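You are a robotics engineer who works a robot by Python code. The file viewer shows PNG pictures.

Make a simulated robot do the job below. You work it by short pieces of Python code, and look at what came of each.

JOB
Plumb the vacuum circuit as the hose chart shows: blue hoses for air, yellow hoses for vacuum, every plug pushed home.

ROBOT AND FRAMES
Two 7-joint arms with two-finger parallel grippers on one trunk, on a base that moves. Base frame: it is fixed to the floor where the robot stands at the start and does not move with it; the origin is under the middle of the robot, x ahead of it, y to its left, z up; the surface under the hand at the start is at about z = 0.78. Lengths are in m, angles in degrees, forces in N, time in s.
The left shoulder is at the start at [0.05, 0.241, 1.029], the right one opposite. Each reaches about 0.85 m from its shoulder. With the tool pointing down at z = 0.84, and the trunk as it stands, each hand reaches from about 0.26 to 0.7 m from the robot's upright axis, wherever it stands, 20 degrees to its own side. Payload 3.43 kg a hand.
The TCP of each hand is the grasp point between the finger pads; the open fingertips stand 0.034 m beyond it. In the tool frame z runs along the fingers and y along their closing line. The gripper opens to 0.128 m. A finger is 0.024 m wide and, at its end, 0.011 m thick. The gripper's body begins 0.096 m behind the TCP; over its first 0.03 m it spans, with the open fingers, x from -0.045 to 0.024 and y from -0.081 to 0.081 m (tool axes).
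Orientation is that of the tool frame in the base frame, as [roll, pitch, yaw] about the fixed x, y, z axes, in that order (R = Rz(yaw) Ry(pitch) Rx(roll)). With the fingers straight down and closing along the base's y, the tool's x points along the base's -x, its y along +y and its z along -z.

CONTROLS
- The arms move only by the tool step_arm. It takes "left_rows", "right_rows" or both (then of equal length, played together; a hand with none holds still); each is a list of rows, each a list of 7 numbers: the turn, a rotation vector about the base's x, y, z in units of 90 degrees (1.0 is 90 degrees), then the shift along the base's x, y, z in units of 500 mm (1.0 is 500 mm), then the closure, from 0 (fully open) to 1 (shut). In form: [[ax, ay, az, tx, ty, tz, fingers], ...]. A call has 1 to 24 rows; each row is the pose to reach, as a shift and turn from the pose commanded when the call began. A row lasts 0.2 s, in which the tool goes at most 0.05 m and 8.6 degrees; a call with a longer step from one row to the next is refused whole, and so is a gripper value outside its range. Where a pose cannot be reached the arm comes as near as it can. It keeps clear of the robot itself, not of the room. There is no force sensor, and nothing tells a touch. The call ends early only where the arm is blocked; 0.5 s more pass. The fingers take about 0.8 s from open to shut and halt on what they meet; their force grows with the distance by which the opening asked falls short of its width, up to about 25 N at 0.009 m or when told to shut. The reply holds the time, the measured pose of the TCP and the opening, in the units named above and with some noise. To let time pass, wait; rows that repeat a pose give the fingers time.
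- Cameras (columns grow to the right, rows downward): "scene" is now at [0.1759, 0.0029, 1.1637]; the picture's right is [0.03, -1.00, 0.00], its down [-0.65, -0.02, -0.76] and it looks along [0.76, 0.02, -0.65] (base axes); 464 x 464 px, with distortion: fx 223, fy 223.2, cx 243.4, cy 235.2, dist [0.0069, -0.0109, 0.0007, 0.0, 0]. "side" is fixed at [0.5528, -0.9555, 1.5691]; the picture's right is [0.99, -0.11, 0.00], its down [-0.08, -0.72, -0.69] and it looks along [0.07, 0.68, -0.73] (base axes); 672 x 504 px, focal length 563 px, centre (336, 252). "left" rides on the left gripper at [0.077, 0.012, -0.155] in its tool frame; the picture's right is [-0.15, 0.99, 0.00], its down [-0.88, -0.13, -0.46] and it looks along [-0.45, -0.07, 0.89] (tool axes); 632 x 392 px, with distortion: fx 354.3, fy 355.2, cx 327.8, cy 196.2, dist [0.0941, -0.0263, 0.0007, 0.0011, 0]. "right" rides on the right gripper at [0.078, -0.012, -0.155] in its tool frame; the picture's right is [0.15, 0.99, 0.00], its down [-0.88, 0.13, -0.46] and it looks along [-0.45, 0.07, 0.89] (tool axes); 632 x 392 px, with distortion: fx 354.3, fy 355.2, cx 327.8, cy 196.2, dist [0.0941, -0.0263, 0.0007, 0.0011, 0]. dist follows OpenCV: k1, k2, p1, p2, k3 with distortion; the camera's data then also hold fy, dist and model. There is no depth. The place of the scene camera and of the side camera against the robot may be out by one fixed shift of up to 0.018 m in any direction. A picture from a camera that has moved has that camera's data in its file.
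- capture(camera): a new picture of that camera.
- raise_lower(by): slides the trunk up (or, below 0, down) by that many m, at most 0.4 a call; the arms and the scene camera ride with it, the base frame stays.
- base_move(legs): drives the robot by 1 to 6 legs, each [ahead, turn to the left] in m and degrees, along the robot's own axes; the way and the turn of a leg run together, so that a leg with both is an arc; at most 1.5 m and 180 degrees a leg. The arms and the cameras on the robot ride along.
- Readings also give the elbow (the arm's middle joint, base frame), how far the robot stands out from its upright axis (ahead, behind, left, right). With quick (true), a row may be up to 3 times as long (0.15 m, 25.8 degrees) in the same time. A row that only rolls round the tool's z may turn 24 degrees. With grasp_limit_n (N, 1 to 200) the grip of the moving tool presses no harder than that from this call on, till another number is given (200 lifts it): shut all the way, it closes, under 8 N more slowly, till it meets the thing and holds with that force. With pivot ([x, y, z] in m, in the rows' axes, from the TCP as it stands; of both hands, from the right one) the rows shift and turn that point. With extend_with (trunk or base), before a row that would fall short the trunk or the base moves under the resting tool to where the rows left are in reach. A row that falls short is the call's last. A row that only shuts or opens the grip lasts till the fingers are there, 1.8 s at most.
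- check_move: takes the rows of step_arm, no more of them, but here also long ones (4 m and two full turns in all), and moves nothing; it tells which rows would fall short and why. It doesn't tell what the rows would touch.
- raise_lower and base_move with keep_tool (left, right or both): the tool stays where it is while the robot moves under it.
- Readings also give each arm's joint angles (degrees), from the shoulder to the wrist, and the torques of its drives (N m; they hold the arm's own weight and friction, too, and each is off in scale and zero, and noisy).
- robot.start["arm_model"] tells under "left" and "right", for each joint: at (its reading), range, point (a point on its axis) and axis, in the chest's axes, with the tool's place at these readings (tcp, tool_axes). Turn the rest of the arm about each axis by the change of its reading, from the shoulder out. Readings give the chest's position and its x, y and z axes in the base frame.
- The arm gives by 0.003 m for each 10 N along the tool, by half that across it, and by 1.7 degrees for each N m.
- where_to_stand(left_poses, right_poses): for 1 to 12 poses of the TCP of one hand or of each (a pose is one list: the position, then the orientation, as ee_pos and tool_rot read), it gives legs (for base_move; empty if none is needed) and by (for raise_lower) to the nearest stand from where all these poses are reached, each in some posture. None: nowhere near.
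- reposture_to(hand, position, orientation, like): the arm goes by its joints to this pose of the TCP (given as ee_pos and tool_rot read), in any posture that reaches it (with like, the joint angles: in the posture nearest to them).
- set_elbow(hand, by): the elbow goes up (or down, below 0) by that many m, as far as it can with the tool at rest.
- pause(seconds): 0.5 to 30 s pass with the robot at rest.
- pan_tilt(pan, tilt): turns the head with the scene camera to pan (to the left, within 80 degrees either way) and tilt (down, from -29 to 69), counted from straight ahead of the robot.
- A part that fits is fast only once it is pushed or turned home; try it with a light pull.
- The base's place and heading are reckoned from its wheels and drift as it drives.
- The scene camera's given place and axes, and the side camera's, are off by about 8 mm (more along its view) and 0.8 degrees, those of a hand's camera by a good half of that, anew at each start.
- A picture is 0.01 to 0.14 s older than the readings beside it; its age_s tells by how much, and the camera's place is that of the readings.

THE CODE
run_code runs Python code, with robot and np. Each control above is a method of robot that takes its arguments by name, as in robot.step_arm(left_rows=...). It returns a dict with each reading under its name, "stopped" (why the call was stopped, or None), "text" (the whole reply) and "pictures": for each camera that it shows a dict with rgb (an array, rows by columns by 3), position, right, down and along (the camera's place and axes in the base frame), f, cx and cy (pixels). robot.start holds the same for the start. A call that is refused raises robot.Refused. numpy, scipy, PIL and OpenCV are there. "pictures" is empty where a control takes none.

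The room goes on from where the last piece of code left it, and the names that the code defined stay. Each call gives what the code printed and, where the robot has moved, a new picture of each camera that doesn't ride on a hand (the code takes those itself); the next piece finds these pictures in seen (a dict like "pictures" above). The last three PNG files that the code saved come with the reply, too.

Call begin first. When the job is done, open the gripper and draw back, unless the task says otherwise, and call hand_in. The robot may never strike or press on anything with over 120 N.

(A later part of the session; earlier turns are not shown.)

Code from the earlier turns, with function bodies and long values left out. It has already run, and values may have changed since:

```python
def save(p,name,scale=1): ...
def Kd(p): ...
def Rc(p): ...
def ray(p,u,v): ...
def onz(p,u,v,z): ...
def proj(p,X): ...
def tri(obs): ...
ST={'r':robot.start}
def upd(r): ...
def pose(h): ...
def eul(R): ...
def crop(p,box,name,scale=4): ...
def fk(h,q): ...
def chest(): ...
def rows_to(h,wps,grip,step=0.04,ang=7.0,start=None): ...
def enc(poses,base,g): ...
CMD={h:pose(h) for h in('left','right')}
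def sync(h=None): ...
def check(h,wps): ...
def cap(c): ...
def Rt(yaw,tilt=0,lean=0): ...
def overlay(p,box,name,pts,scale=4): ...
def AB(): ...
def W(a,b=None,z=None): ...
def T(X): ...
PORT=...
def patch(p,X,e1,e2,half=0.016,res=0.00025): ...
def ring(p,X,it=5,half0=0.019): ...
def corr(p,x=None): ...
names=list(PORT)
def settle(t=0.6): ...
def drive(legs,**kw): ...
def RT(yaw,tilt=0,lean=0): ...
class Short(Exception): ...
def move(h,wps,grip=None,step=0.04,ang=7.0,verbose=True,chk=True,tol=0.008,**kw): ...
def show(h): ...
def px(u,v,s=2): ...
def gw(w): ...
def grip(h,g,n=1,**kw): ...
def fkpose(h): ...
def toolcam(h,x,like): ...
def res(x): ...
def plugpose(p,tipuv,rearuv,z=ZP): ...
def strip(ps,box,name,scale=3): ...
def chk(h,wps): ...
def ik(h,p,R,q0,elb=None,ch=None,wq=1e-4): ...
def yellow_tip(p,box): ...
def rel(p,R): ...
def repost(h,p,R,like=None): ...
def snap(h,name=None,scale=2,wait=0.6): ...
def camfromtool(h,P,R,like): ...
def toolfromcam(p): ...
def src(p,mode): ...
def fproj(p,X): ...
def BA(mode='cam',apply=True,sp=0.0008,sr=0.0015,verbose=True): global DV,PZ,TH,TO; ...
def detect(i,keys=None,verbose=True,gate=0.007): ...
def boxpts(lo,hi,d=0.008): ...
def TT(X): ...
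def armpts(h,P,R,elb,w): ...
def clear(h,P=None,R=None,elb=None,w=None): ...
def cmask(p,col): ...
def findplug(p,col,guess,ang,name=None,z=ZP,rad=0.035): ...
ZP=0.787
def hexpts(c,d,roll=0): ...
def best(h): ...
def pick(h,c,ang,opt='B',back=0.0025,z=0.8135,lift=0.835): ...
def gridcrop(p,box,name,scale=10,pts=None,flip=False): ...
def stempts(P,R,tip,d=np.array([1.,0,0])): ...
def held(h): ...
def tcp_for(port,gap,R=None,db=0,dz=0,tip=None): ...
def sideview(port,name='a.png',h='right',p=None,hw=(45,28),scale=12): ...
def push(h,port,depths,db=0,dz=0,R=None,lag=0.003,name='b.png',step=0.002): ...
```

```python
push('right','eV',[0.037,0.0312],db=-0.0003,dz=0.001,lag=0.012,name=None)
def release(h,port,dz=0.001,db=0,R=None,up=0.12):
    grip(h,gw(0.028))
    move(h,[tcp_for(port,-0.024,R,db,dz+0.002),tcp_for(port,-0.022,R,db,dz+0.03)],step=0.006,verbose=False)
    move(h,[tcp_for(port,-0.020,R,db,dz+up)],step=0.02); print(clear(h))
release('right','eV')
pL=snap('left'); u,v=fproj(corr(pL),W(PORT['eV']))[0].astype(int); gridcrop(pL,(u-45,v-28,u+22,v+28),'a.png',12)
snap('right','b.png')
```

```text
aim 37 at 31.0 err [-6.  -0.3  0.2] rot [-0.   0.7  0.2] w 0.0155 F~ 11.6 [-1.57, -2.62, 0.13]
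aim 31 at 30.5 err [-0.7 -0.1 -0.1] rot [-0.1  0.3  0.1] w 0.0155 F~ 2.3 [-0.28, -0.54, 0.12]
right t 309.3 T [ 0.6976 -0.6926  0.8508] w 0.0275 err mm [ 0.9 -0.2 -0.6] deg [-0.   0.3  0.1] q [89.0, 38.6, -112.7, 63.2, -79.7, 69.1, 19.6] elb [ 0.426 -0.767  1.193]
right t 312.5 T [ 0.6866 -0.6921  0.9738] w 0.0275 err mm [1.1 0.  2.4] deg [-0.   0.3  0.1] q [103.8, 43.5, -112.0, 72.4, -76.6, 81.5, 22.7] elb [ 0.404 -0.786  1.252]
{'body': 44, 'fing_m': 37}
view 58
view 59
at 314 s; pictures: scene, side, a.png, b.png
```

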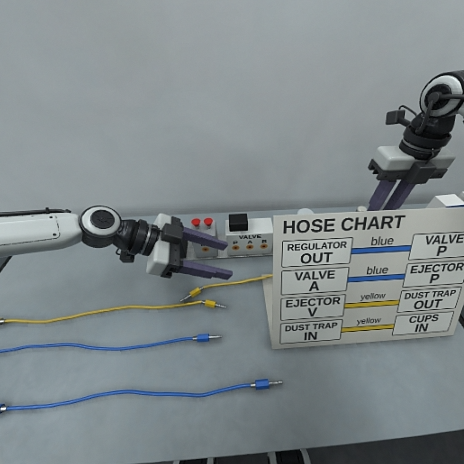

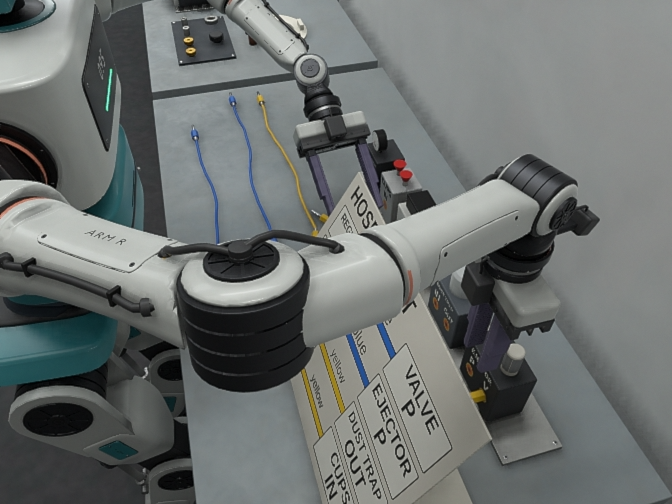

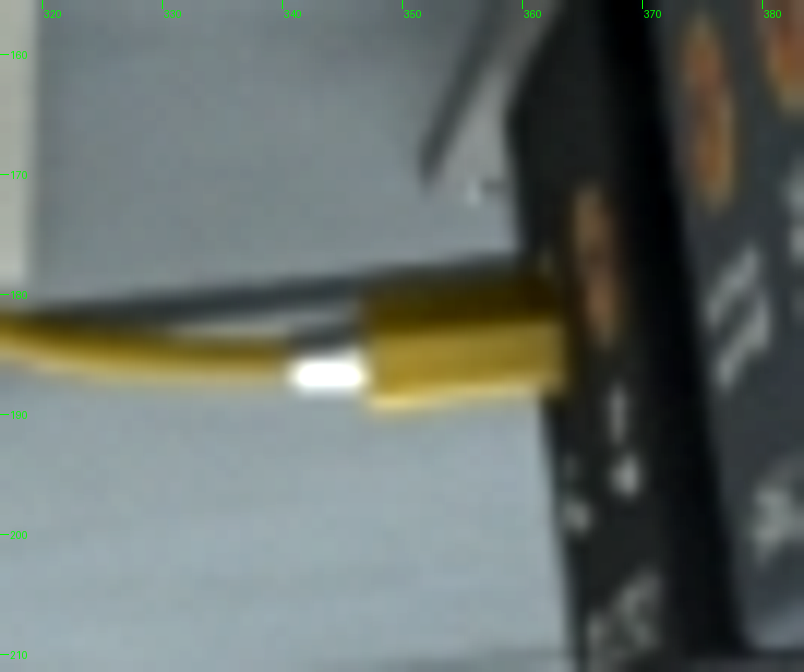

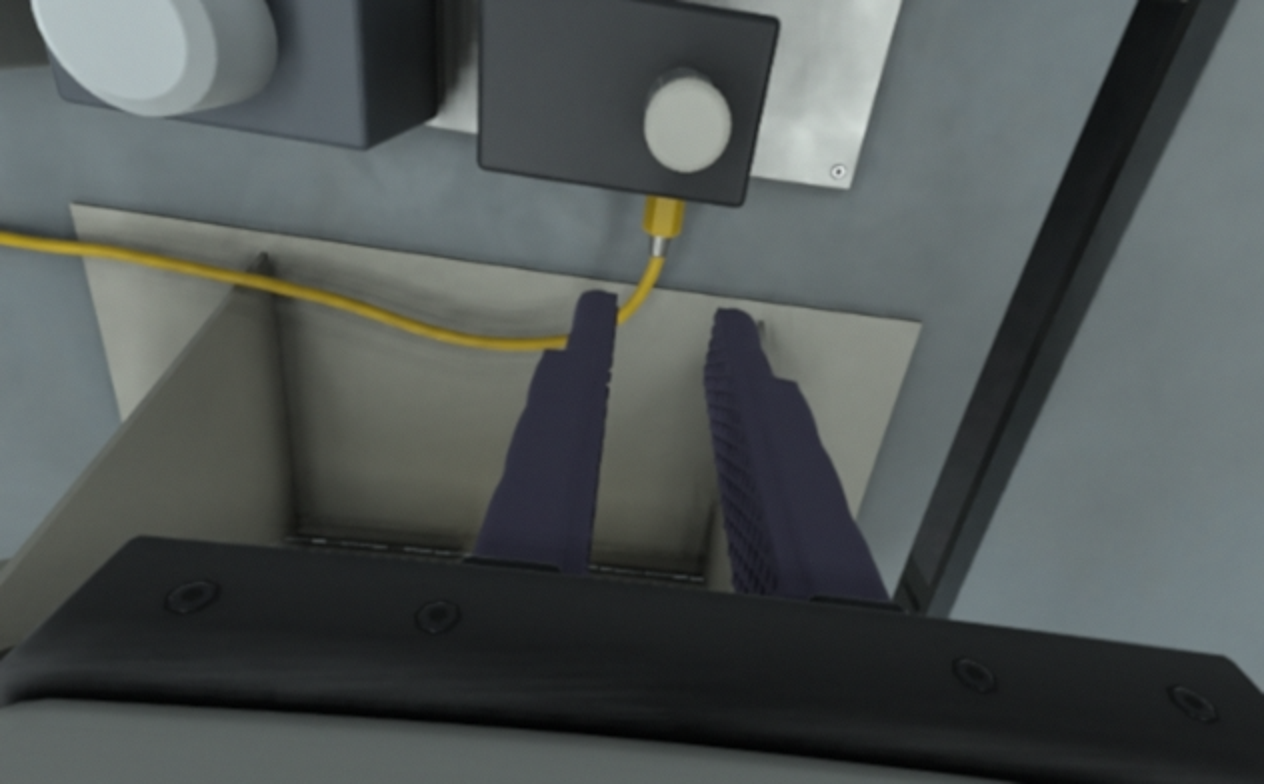

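```python
PZ=0.8242
for k in names: PORT[k][2]=PZ
def park_left():
    move('left',[(W(0.59,-0.12,0.94),RT(-80,50)),(W(0.54,0.04,0.98),RT(-70,30))],step=0.03)
park_left()
def out_of_gap():
    P=T(CMD['right'][0])
    move('right',[(W(0.685,P[1],0.99),RT(180)),(W(0.68,-0.36,0.99),RT(180))],step=0.03); print(clear('right'))
out_of_gap()
move('right',[(W(0.62,-0.27,0.95),RT(-120)),(W(0.585,-0.25,0.89),RT(-80))],grip=gw(0.04)); print(clear('right'))
p=snap('right','b.png')
```

```text
left t 316.8 T [0.5396 0.0411 0.9781] w 0.0751 err mm [-0.4  1.1 -1.9] deg [-0.3  0.1  0.2] q [94.4, 97.5, -97.0, 110.4, 114.0, -70.9, -58.6] elb [0.208 0.216 1.194]
right t 319.9 T [ 0.6809 -0.3592  0.9886] w 0.0275 err mm [ 0.9  0.8 -1.4] deg [-0.3  0.4  0.1] q [102.0, 2.3, -105.7, 61.4, -72.0, 83.1, 53.1] elb [ 0.487 -0.585  1.259]
{'fing_m': 56}
right t 323.4 T [ 0.5837 -0.25    0.8899] w 0.0395 err mm [-1.3  0.  -0.1] deg [ 0.2 -0.2 -0. ] q [91.9, -9.0, -106.3, 70.4, -82.6, 75.0, -25.0] elb [ 0.493 -0.527  1.2  ]
{}
view 60
at 324 s; pictures: scene, side, b.png
```

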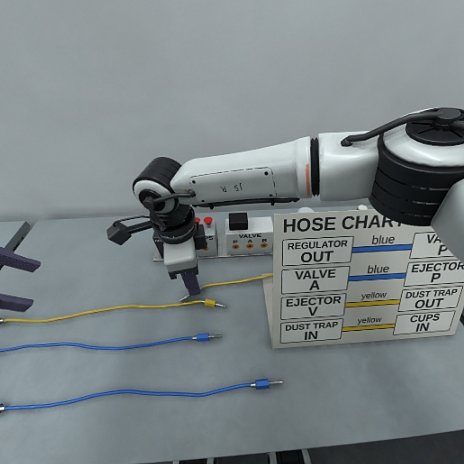

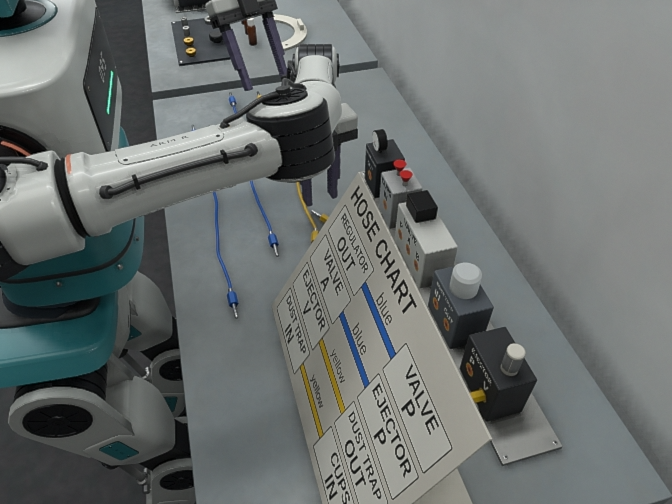

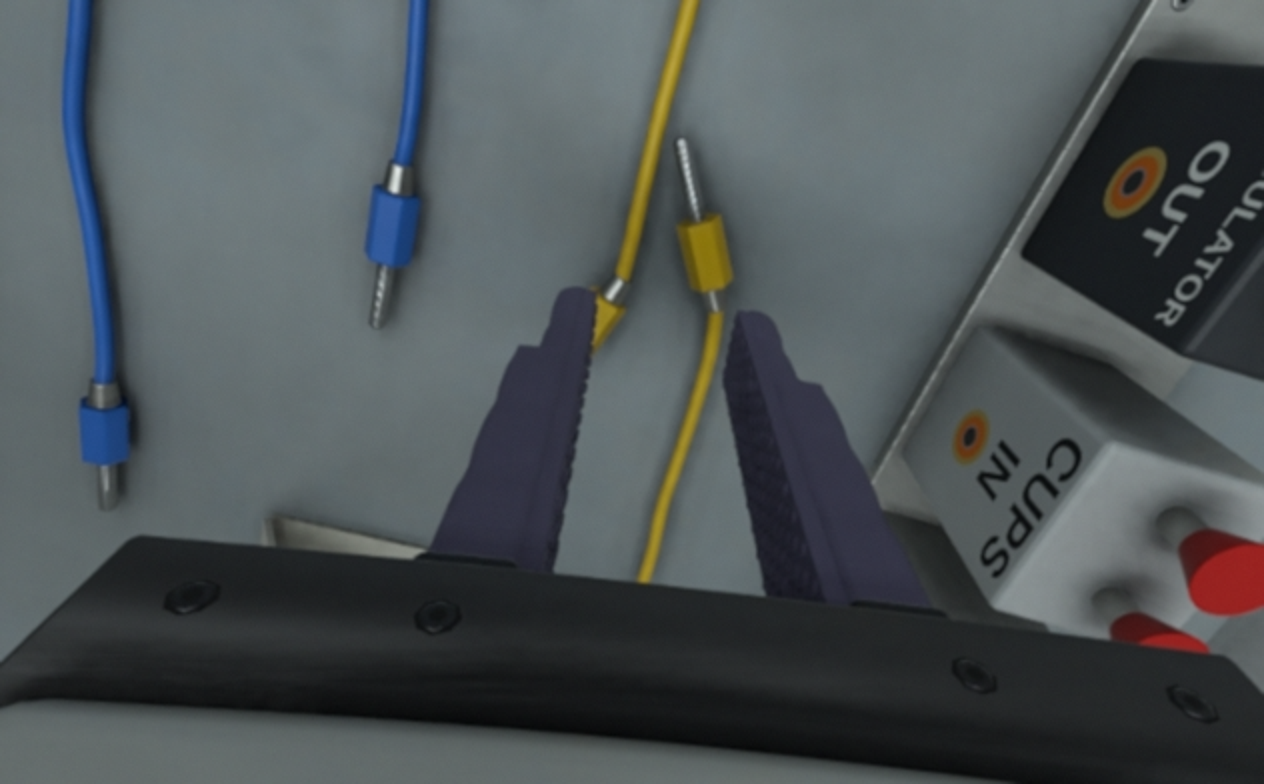

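```python
g0=T(onz(corr(p),*px(705,252),ZP))
c,ang=findplug(p,'y',g0,120,'a.png',z=ZP,rad=0.015)
t=np.radians(ang); d=np.array([np.cos(t),np.sin(t)]); n=np.array([-d[1],d[0]])
for u,v in [(664,110),(648,170),(637,220),(624,275),(606,315),(714,335),(700,390),(680,450)]:
    X=T(onz(corr(p),*px(u,v),0.785))[:2]-c[:2]; print((u,v),round(X@d*1000),round(X@n*1000))
```

```text
plug [ 0.5994 -0.2385  0.787 ] ang 122.1
(664, 110) 52 3
(648, 170) 34 14
(637, 220) 18 22
(624, 275) -1 32
(606, 315) -15 44
(714, 335) -34 4
(700, 390) -57 14
(680, 450) -84 29
at 324 s; pictures: a.png
```

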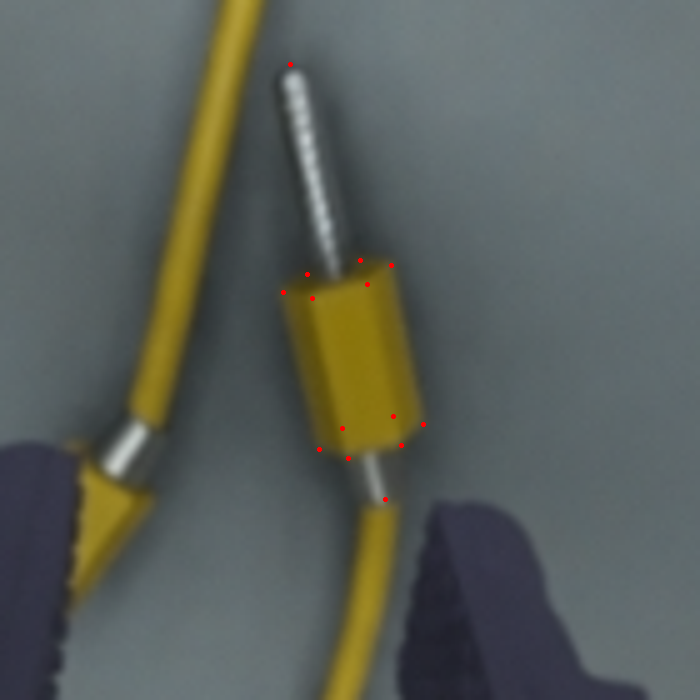

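```python
def pick(h,c,ang,opt='B',back=0.0025,z=0.8135,lift=0.835,slide=0.0,op=0.034):
    t=np.radians(ang); d=np.array([np.cos(t),np.sin(t)]); g=np.array(c[:2])-back*d; R=RT(ang+180 if opt=='B' else ang)
    s_=g-slide*d
    move(h,[(W(s_[0],s_[1],0.84),R)],step=0.015,verbose=False,grip=gw(op)); print(clear(h))
    move(h,[(W(s_[0],s_[1],0.833),R)],step=0.008,verbose=False); e=T(best(h)[0])-[s_[0],s_[1],0.833]; print('err',e*1000)
    g=g-e[:2]*0.6; s_=g-slide*d
    move(h,[(W(s_[0],s_[1],0.8165),R),(W(g[0],g[1],0.8165),R),(W(g[0],g[1],z),R)],step=0.004); ps=[snap(h,wait=0)]
    grip(h,1.0); ps.append(snap(h,wait=0))
    move(h,[(W(g[0],g[1],lift),R)],step=0.004); ps.append(snap(h,wait=0)); print(clear(h))
    strip(ps,(280,85,380,230),'a.png',5)
pick('right',c,ang,slide=0.008,op=0.025)
```

```text
{'fore': 56, 'body_m': 53}
err [ 0.812   0.4578 -0.0298]
right t 327.6 T [ 0.6008 -0.2399  0.8148] w 0.0247 err mm [0.5 1.  1.3] deg [-0.1  0.1  0.1] q [82.1, -14.3, -110.1, 56.9, -86.6, 70.7, -53.5] elb [ 0.479 -0.497  1.15 ]
view 61
right t 328.4 T [ 0.6008 -0.2399  0.8147] w 0.0154 err mm [0.5 1.  1.2] deg [-0.1  0.1  0.1] q [82.1, -14.3, -110.2, 56.9, -86.6, 70.7, -53.5] elb [ 0.479 -0.497  1.15 ]
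view 62
right t 330.2 T [ 0.6009 -0.2408  0.8364] w 0.0154 err mm [0.7 0.1 1.4] deg [-0.1  0.1  0.1] q [84.5, -13.4, -108.7, 59.3, -85.6, 72.4, -52.6] elb [ 0.482 -0.503  1.163]
view 63
{'fore': 59, 'body_m': 54}
at 330 s; pictures: scene, side, a.png
```

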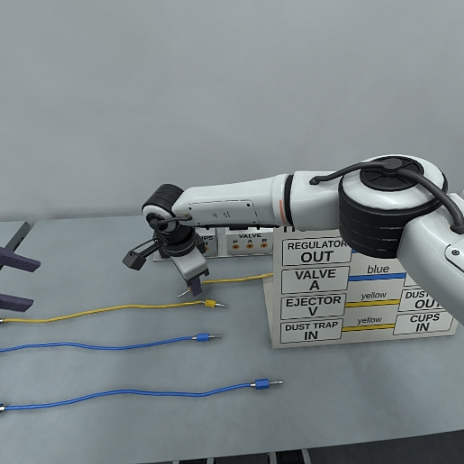

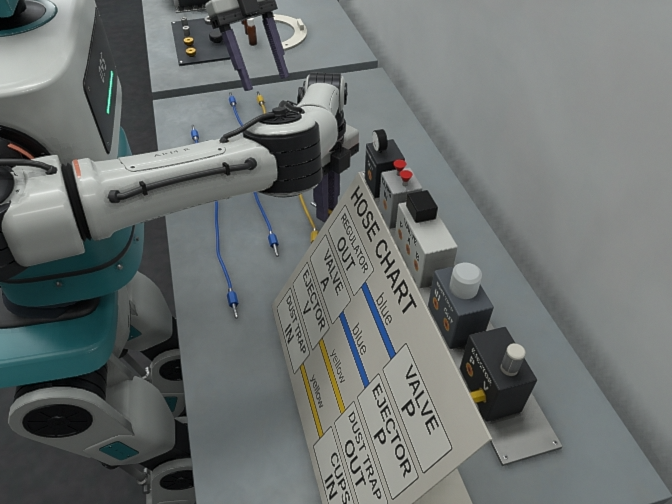

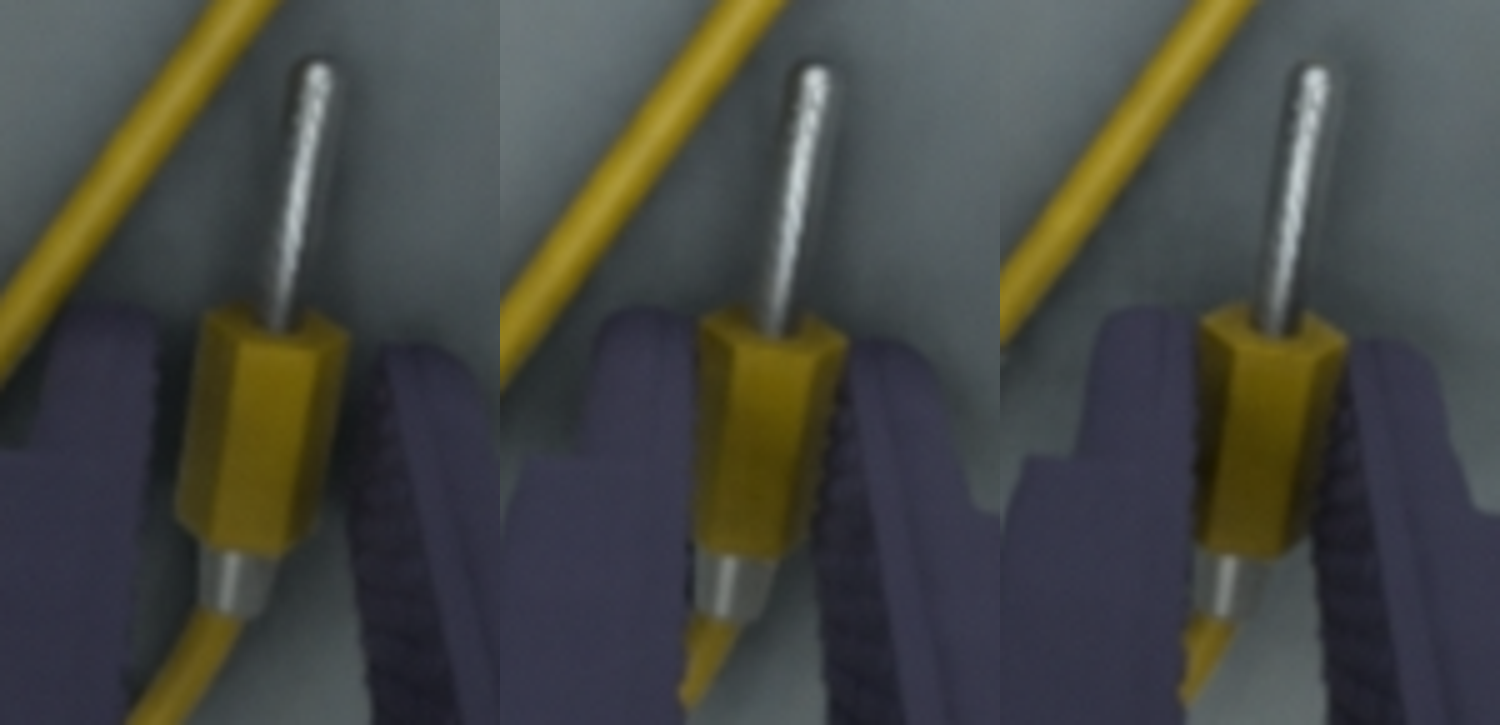

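```python
TIP=np.array([0.0437,0,0.0277])
move('right',[(W(0.62,-0.28,0.90),RT(-70)),(W(0.665,-0.34,1.0),RT(-90))],step=0.01,ang=3); print(clear('right')); held('right')
move('right',[(W(0.69,-0.44,1.08),RT(-115))],step=0.01,ang=3); print(clear('right')); held('right')
move('left',[(W(0.60,-0.10,0.93),RT(-82,55)),(W(0.63,-0.22,0.93),RT(-84,60))],step=0.03)
snap('left','a.png'); snap('right','b.png')
```

```text
right t 335.5 T [ 0.6649 -0.3404  0.9997] w 0.0154 err mm [-0.1 -0.4 -0.3] deg [ 0.  -0.2  0.3] q [100.9, 1.9, -100.2, 64.5, -76.0, 86.0, -32.2] elb [ 0.488 -0.584  1.25 ]
{}
right t 338.7 T [ 0.6903 -0.4394  1.0796] w 0.0154 err mm [ 0.3  0.6 -0.4] deg [-0.1 -0.2  0.4] q [109.4, 13.2, -100.5, 64.1, -70.7, 92.9, -18.8] elb [ 0.47  -0.644  1.293]
{'fing': 58}
left t 341.3 T [ 0.6308 -0.2201  0.9301] w 0.0751 err mm [ 0.8 -0.1  0.1] deg [0.1 0.3 0.1] q [74.9, 60.7, -97.2, 97.4, 144.9, -39.5, -83.3] elb [0.39  0.158 1.152]
view 64
view 65
at 343 s; pictures: scene, side, a.png, b.png
```

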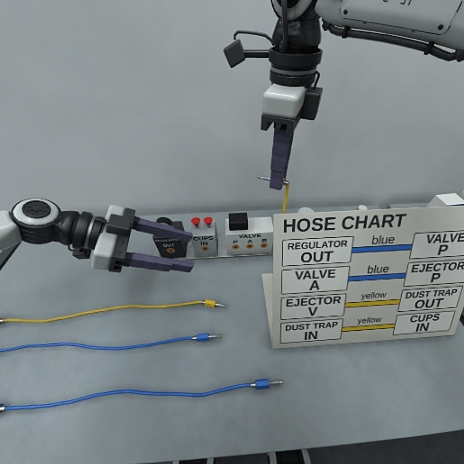

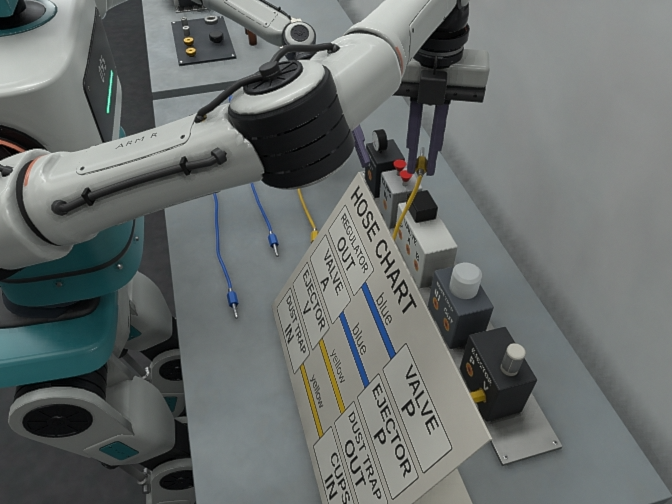

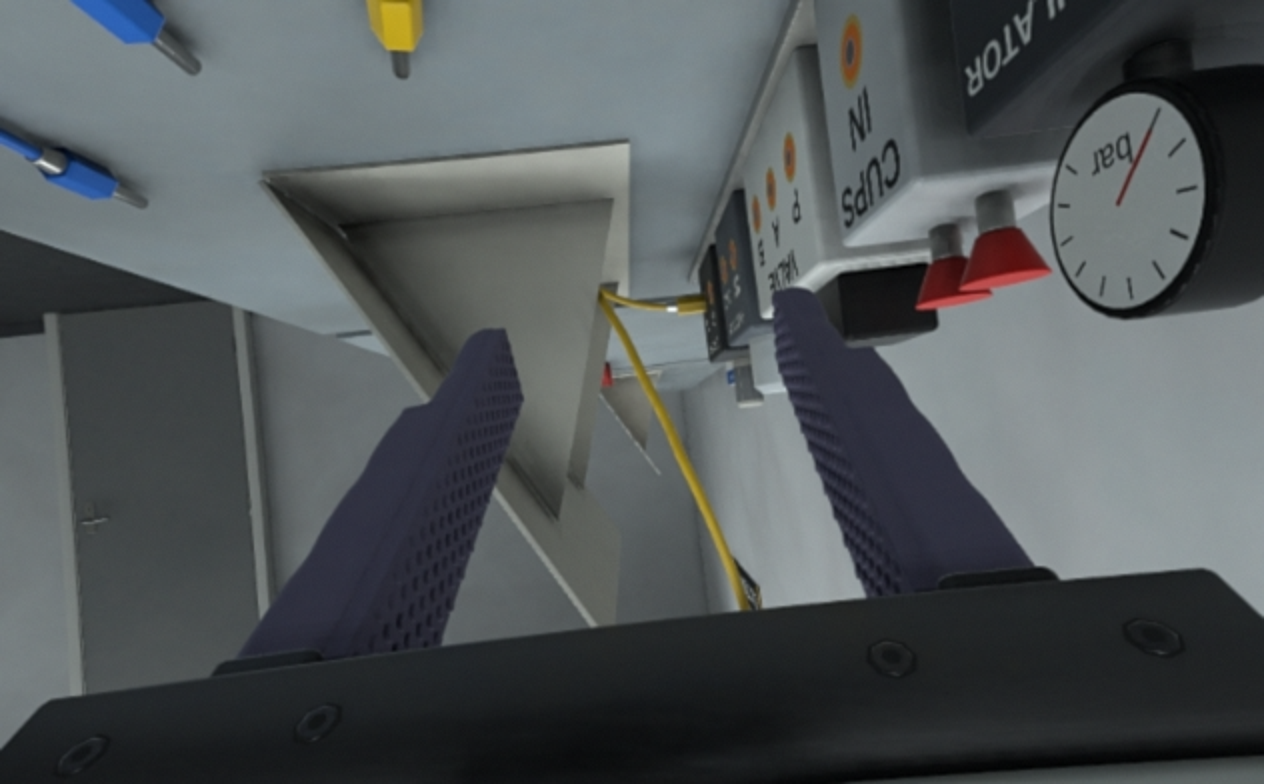

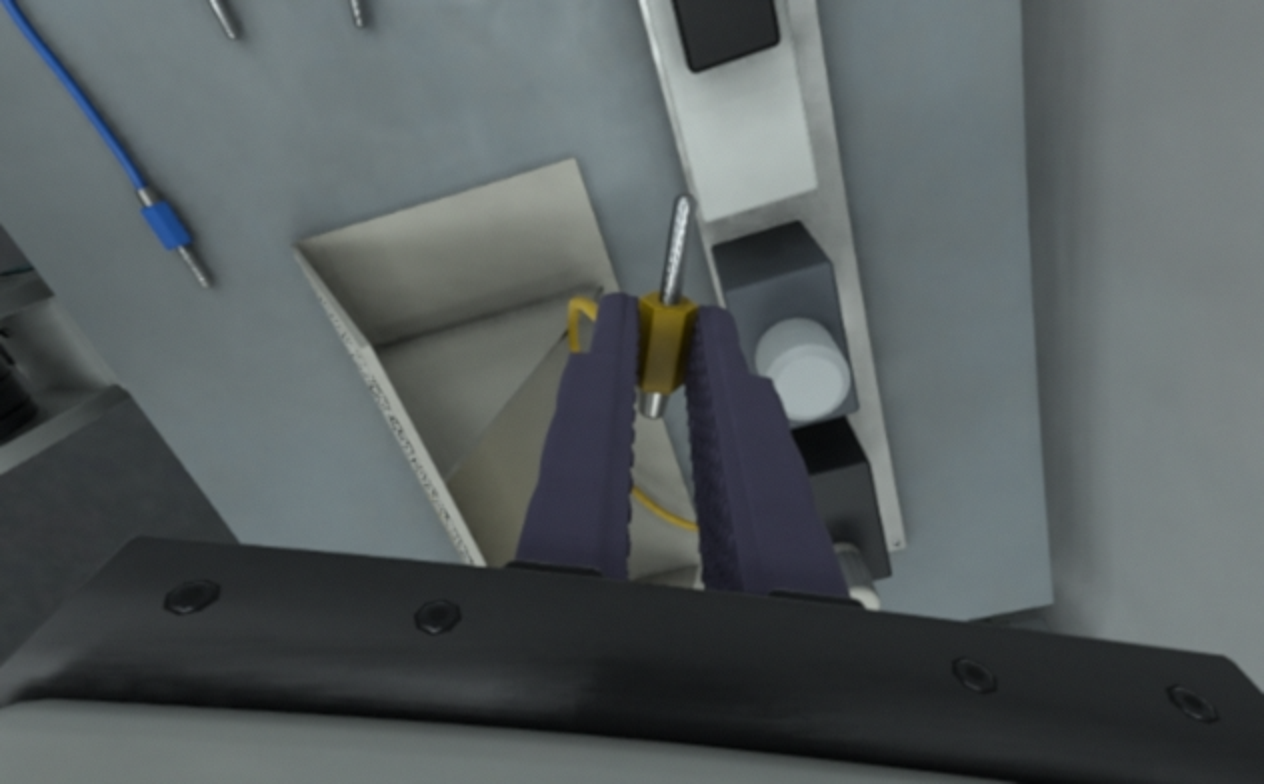

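```python
move('right',[(W(0.69,-0.60,1.08),RT(-150)),(W(0.685,-0.60,1.02),RT(-170)),(W(0.682,-0.59,0.96),RT(-180,4))],step=0.008,ang=3); print(clear('right')); held('right')
move('left',[(W(0.63,-0.28,0.90),RT(-84,55))],step=0.03)
snap('left','a.png'); snap('right','b.png')
```

```text
right t 350.7 T [ 0.6813 -0.5906  0.9598] w 0.0154 err mm [-0.7 -0.6 -0.2] deg [-0.1 -0.1  0.4] q [101.8, 32.3, -110.6, 72.8, -73.9, 82.9, 33.6] elb [ 0.441 -0.741  1.246]
{'body': 39, 'fing_m': 31}
left t 351.7 T [ 0.6321 -0.2806  0.8979] w 0.0751 err mm [ 2.1 -0.6 -2.1] deg [-0.1 -0.1 -0.1] q [77.0, 50.7, -102.5, 97.0, 135.1, -30.8, -72.1] elb [0.429 0.12  1.144]
view 66
view 67
at 353 s; pictures: scene, side, a.png, b.png
```

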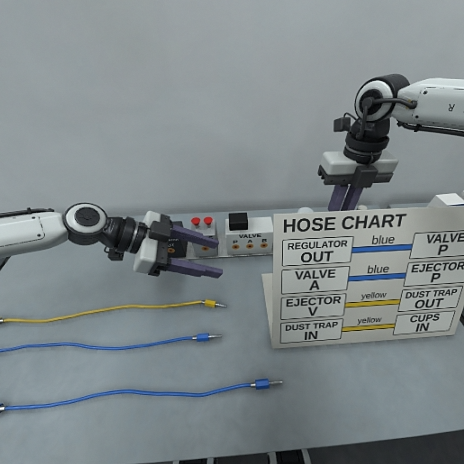

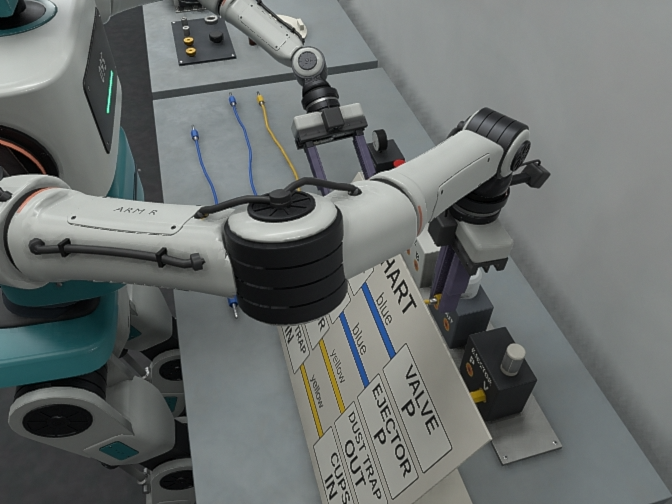

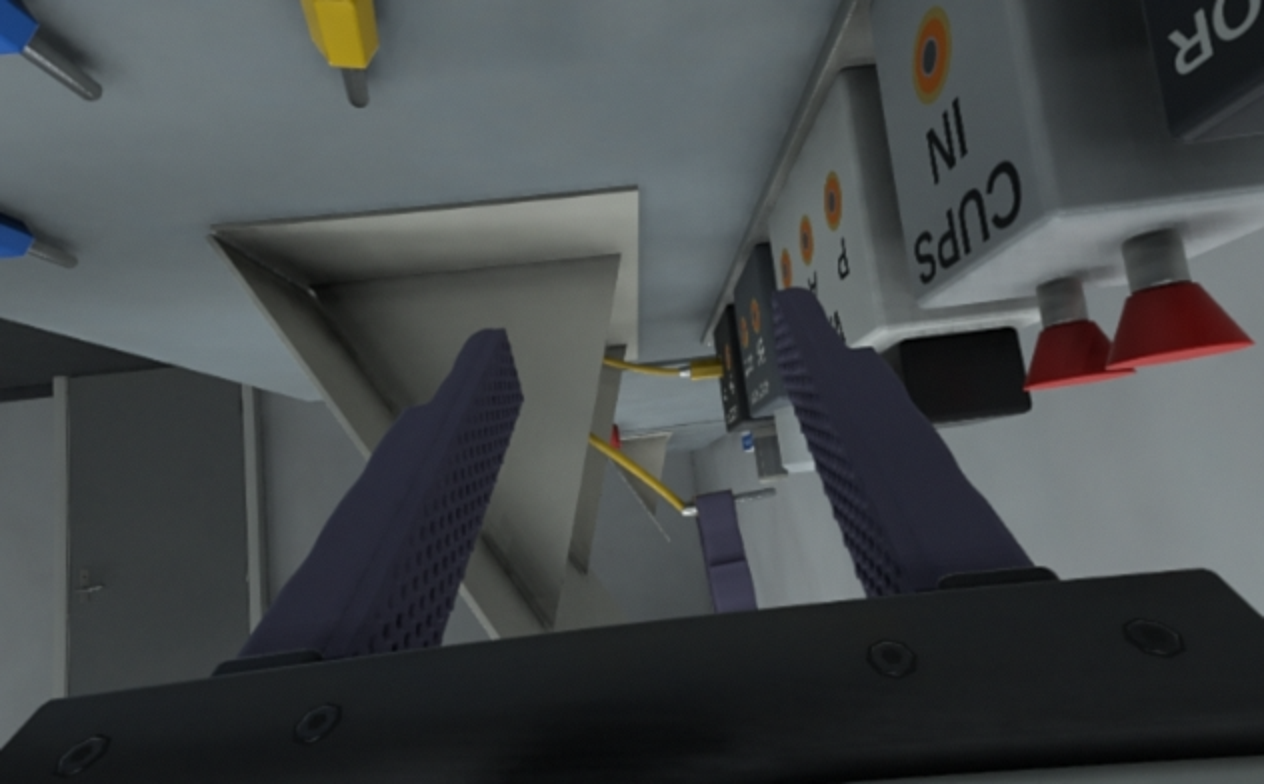

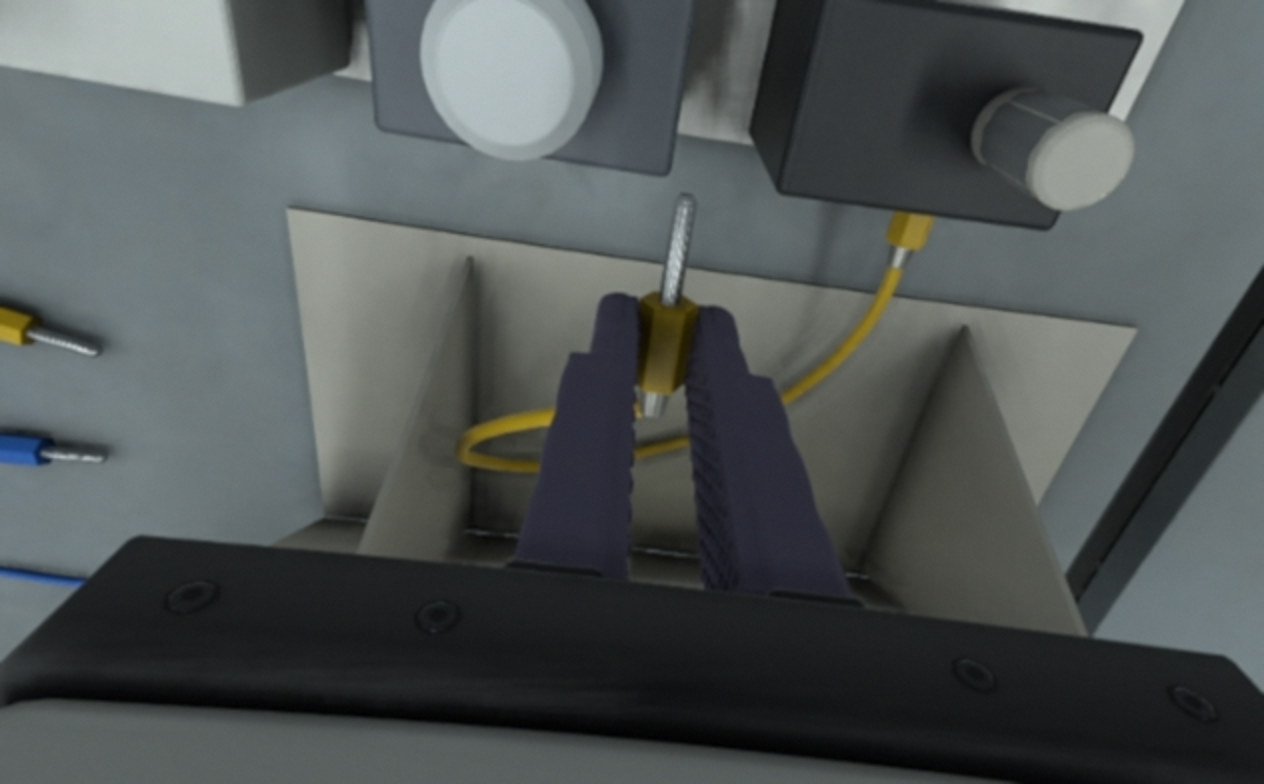

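```python
def approach(port,h='right',db=0):
    move(h,[tcp_for(port,0.002,RT(180,6),dz=0.10,db=db),tcp_for(port,0.006,RT(180,6),dz=0.06,db=db)],step=0.008,ang=3); print(clear(h)); held(h)
    move(h,[tcp_for(port,0.006,RT(180,4),dz=0.02,db=db)],step=0.008,ang=3); print(clear(h))
    move(h,[tcp_for(port,0.004,db=db)],step=0.005,ang=2); print(clear(h)); held(h)
approach('dOUT')
pL=snap('left'); pR=snap('right','b.png'); sideview('dOUT',p=pL)
```

```text
right t 356.0 T [ 0.6643 -0.5614  0.9179] w 0.0154 err mm [-0.2  1.1  1.6] deg [ 0.1 -0.2  0.4] q [98.3, 29.7, -113.4, 75.2, -73.9, 78.0, 37.8] elb [ 0.451 -0.726  1.235]
{'neck': 44, 'body': 24, 'fing': 48, 'fing_m': 38}
right t 357.7 T [ 0.6635 -0.5625  0.876 ] w 0.0154 err mm [ 0.1 -0.   1.1] deg [ 0.  -0.1  0.4] q [94.5, 30.0, -114.8, 76.2, -77.7, 72.2, 39.3] elb [ 0.452 -0.732  1.215]
{'fore': 51, 'wrist': 50, 'neck': 27, 'body': 27, 'fing': 42, 'fing_m': 35}
right t 359.1 T [ 0.6638 -0.5619  0.8533] w 0.0154 err mm [0.5 0.6 1.4] deg [0.3 0.  0.5] q [93.0, 31.5, -116.2, 79.9, -82.5, 66.2, 42.8] elb [ 0.448 -0.737  1.206]
{'fore': 27, 'wrist': 23, 'neck': 16, 'body': 31, 'body_m': 47, 'fing': 40, 'fing_m': 35}
view 68
view 69
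tip-port mm [-3.7  0.8  1.1]
at 360 s; pictures: scene, side, b.png, a.png
```

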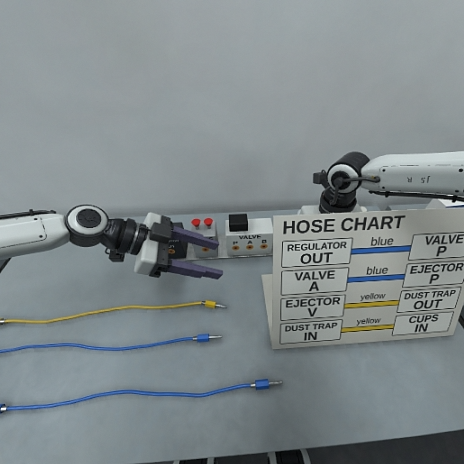

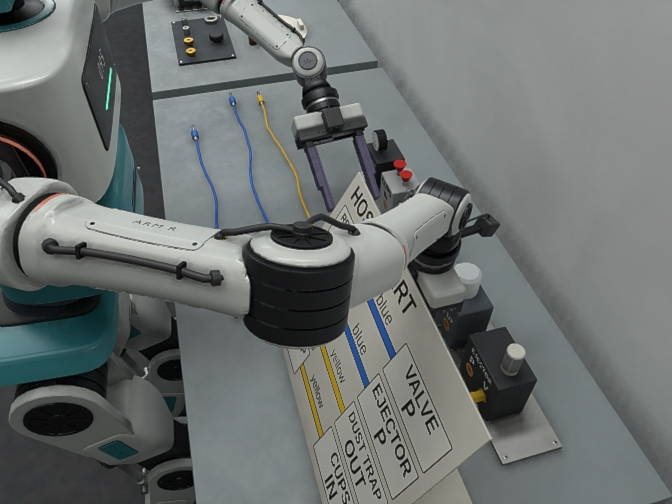

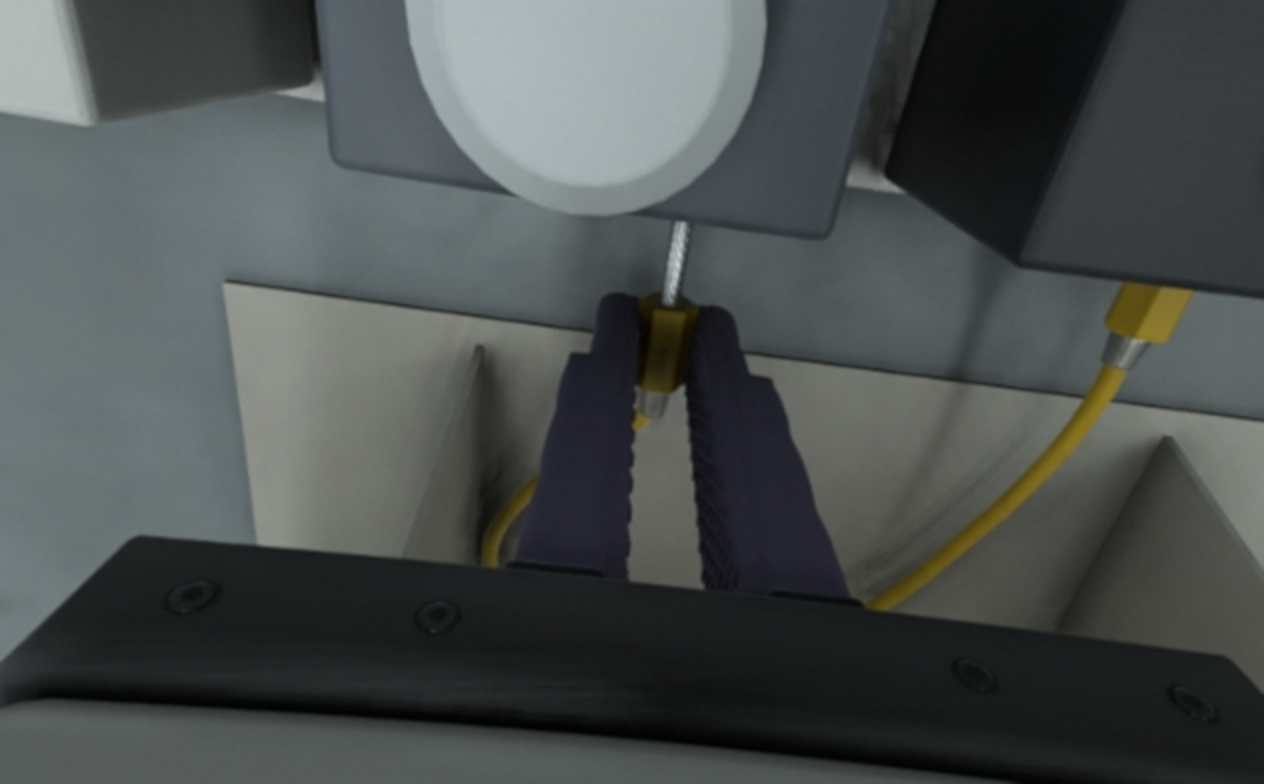

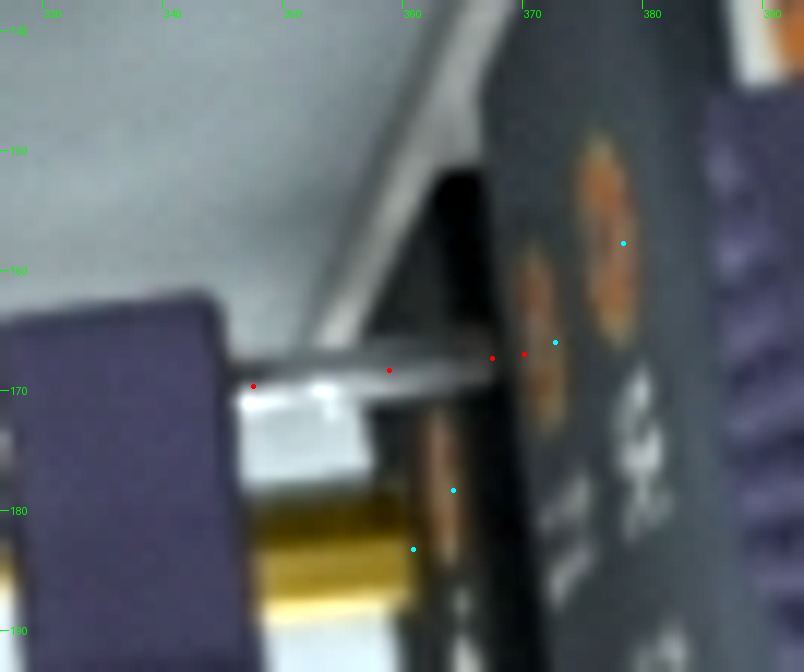

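```python
pc=corr(pR)
l=T(onz(pc,*px(328,164),0.877)); r_=T(onz(pc,*px(834,240),0.877)); st=T(onz(pc,*px(682,224),0.825)); print(l,r_,st,'stem - (centre-22mm)',(st[1]-((l[1]+r_[1])/2-0.022))*1000)
db=-(st[1]-((l[1]+r_[1])/2-0.022))
push('right','dOUT',[-0.001,0.002,0.005,0.008,0.012,0.016],db=float(np.clip(db,-0.002,0.002)),dz=-0.001)
```

```text
[ 0.7133 -0.4936  0.877 ] [ 0.7136 -0.5875  0.877 ] [ 0.7001 -0.5621  0.825 ] stem - (centre-22mm) 0.4025396528966052
aim -1 at -0.8 err [ 0.2 -0.6  0.7] rot [0.2 0.1 0.3] w 0.0154 F~ 0.2 [-0.04, -0.03, 0.11]
aim 2 at 1.7 err [-0.3 -0.1  0.1] rot [0.3 0.  0.3] w 0.0154 F~ 0.3 [0.03, 0.06, 0.09]
aim 5 at 5.2 err [0.2 0.8 0.7] rot [0.2 0.1 0.3] w 0.0154 F~ 0.7 [-0.05, -0.19, 0.11]
aim 8 at 7.6 err [-0.4  0.4  0.7] rot [0.3 0.  0.3] w 0.0154 F~ 0.2 [0.04, 0.04, 0.03]
aim 12 at 11.3 err [-0.7 -0.1  0.4] rot [0.1 0.3 0.4] w 0.0154 F~ 1.3 [-0.26, -0.22, 0.03]
aim 16 at 14.4 err [-1.6  0.9  0.8] rot [-0.   0.4  0.3] w 0.0154 F~ 3.6 [-0.91, -0.29, 0.17]
at 365 s; pictures: scene, side, b.png
```

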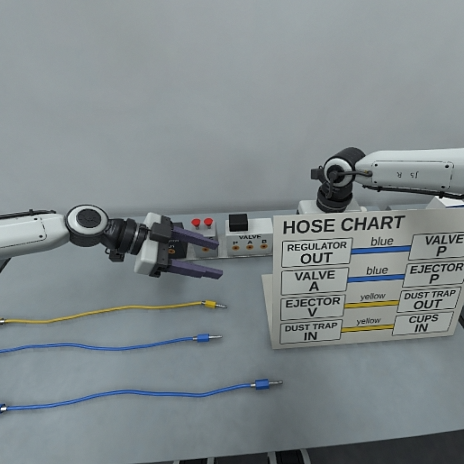

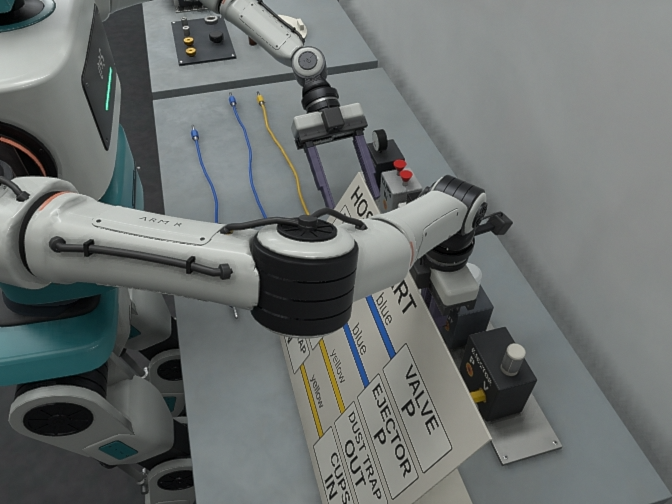

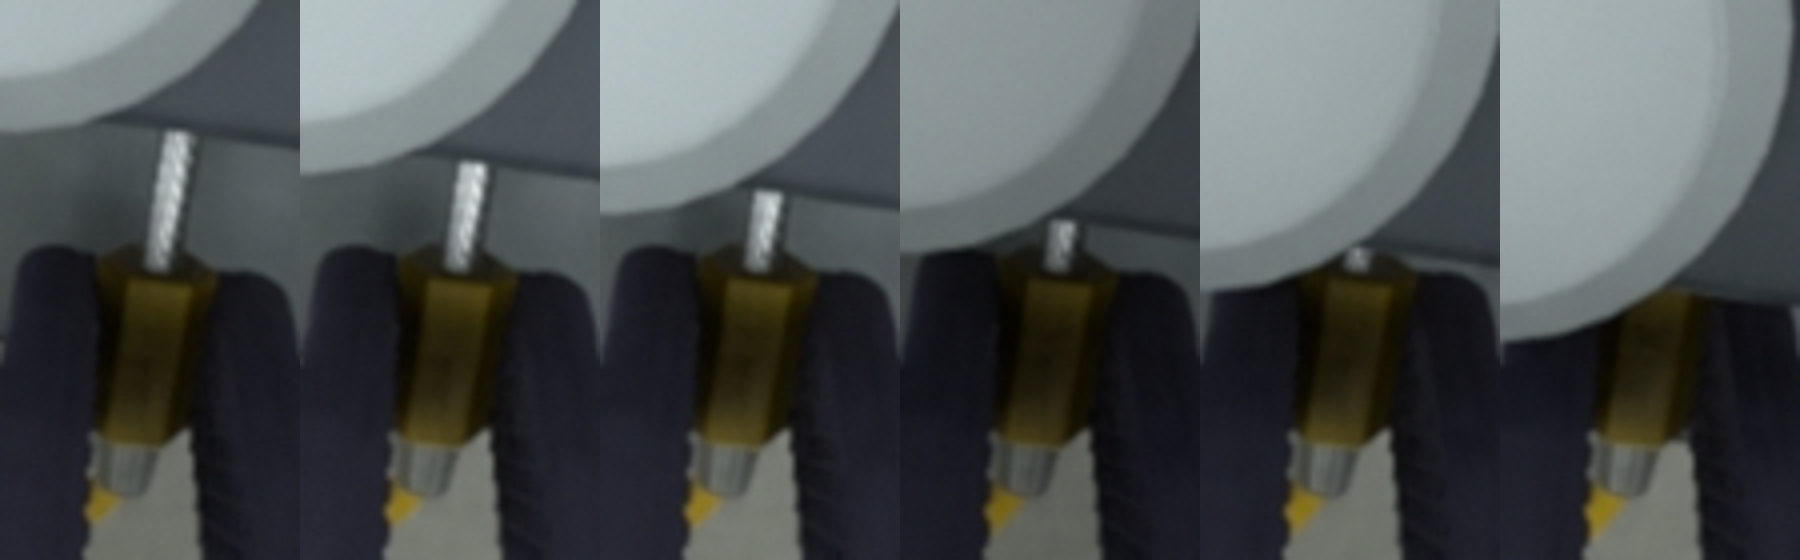

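```python
push('right','dOUT',[0.020,0.024,0.027,0.030,0.033,0.036,0.038,0.040],db=0.0002,dz=-0.0007,lag=0.0085,name=None)
sideview('dOUT')
push('right','dOUT',[0.031,0.027,0.0305],db=0.0002,dz=-0.0007,lag=0.012,name=None)
```

```text
aim 20 at 17.8 err [-2.2 -0.3  0.7] rot [-0.2  0.3  0.1] w 0.0154 F~ 3.3 [-0.74, -0.45, 0.12]
aim 24 at 20.1 err [-3.9 -0.2  0.6] rot [-0.3  0.5 -0. ] w 0.0154 F~ 7.3 [-1.17, -1.53, 0.04]
aim 27 at 24.3 err [-2.7  0.4  1.2] rot [-0.3  0.6  0.1] w 0.0154 F~ 8.8 [-1.4, -1.85, 0.08]
aim 30 at 26.9 err [-3.1 -0.2  0.4] rot [-0.4  0.6  0. ] w 0.0154 F~ 8.4 [-1.32, -1.77, 0.04]
aim 33 at 30.0 err [-3.  -0.7  0.8] rot [-0.4  0.6  0. ] w 0.0154 F~ 8.7 [-1.35, -1.86, 0.09]
aim 36 at 32.4 err [-3.6 -0.1  1. ] rot [-0.4  0.7  0.1] w 0.0154 F~ 10.4 [-1.6, -2.22, 0.04]
aim 38 at 32.7 err [-5.3 -0.1  1.2] rot [-0.4  0.9  0.2] w 0.0154 F~ 14.6 [-2.22, -3.12, 0.05]
aim 40 at 31.3 err [-8.7 -0.5  0.7] rot [-0.4  1.   0.2] w 0.0154 F~ 16.9 [-2.48, -3.69, 0.09]
halt
view 70
tip-port mm [30.8 -0.3 -0.8]
aim 31 at 31.5 err [0.5 0.5 0.6] rot [-0.2  0.2  0.1] w 0.0154 F~ 2.7 [-0.33, -0.63, 0.14]
aim 27 at 30.7 err [ 3.7 -0.7  0.1] rot [ 0.  -0.2  0.2] w 0.0154 F~ 5.0 [0.43, 1.24, 0.18]
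aim 30 at 31.1 err [ 0.6 -0.9 -0.2] rot [ 0.  -0.1  0.2] w 0.0154 F~ 1.8 [-0.41, 0.23, 0.14]
at 372 s; pictures: scene, side, a.png
```

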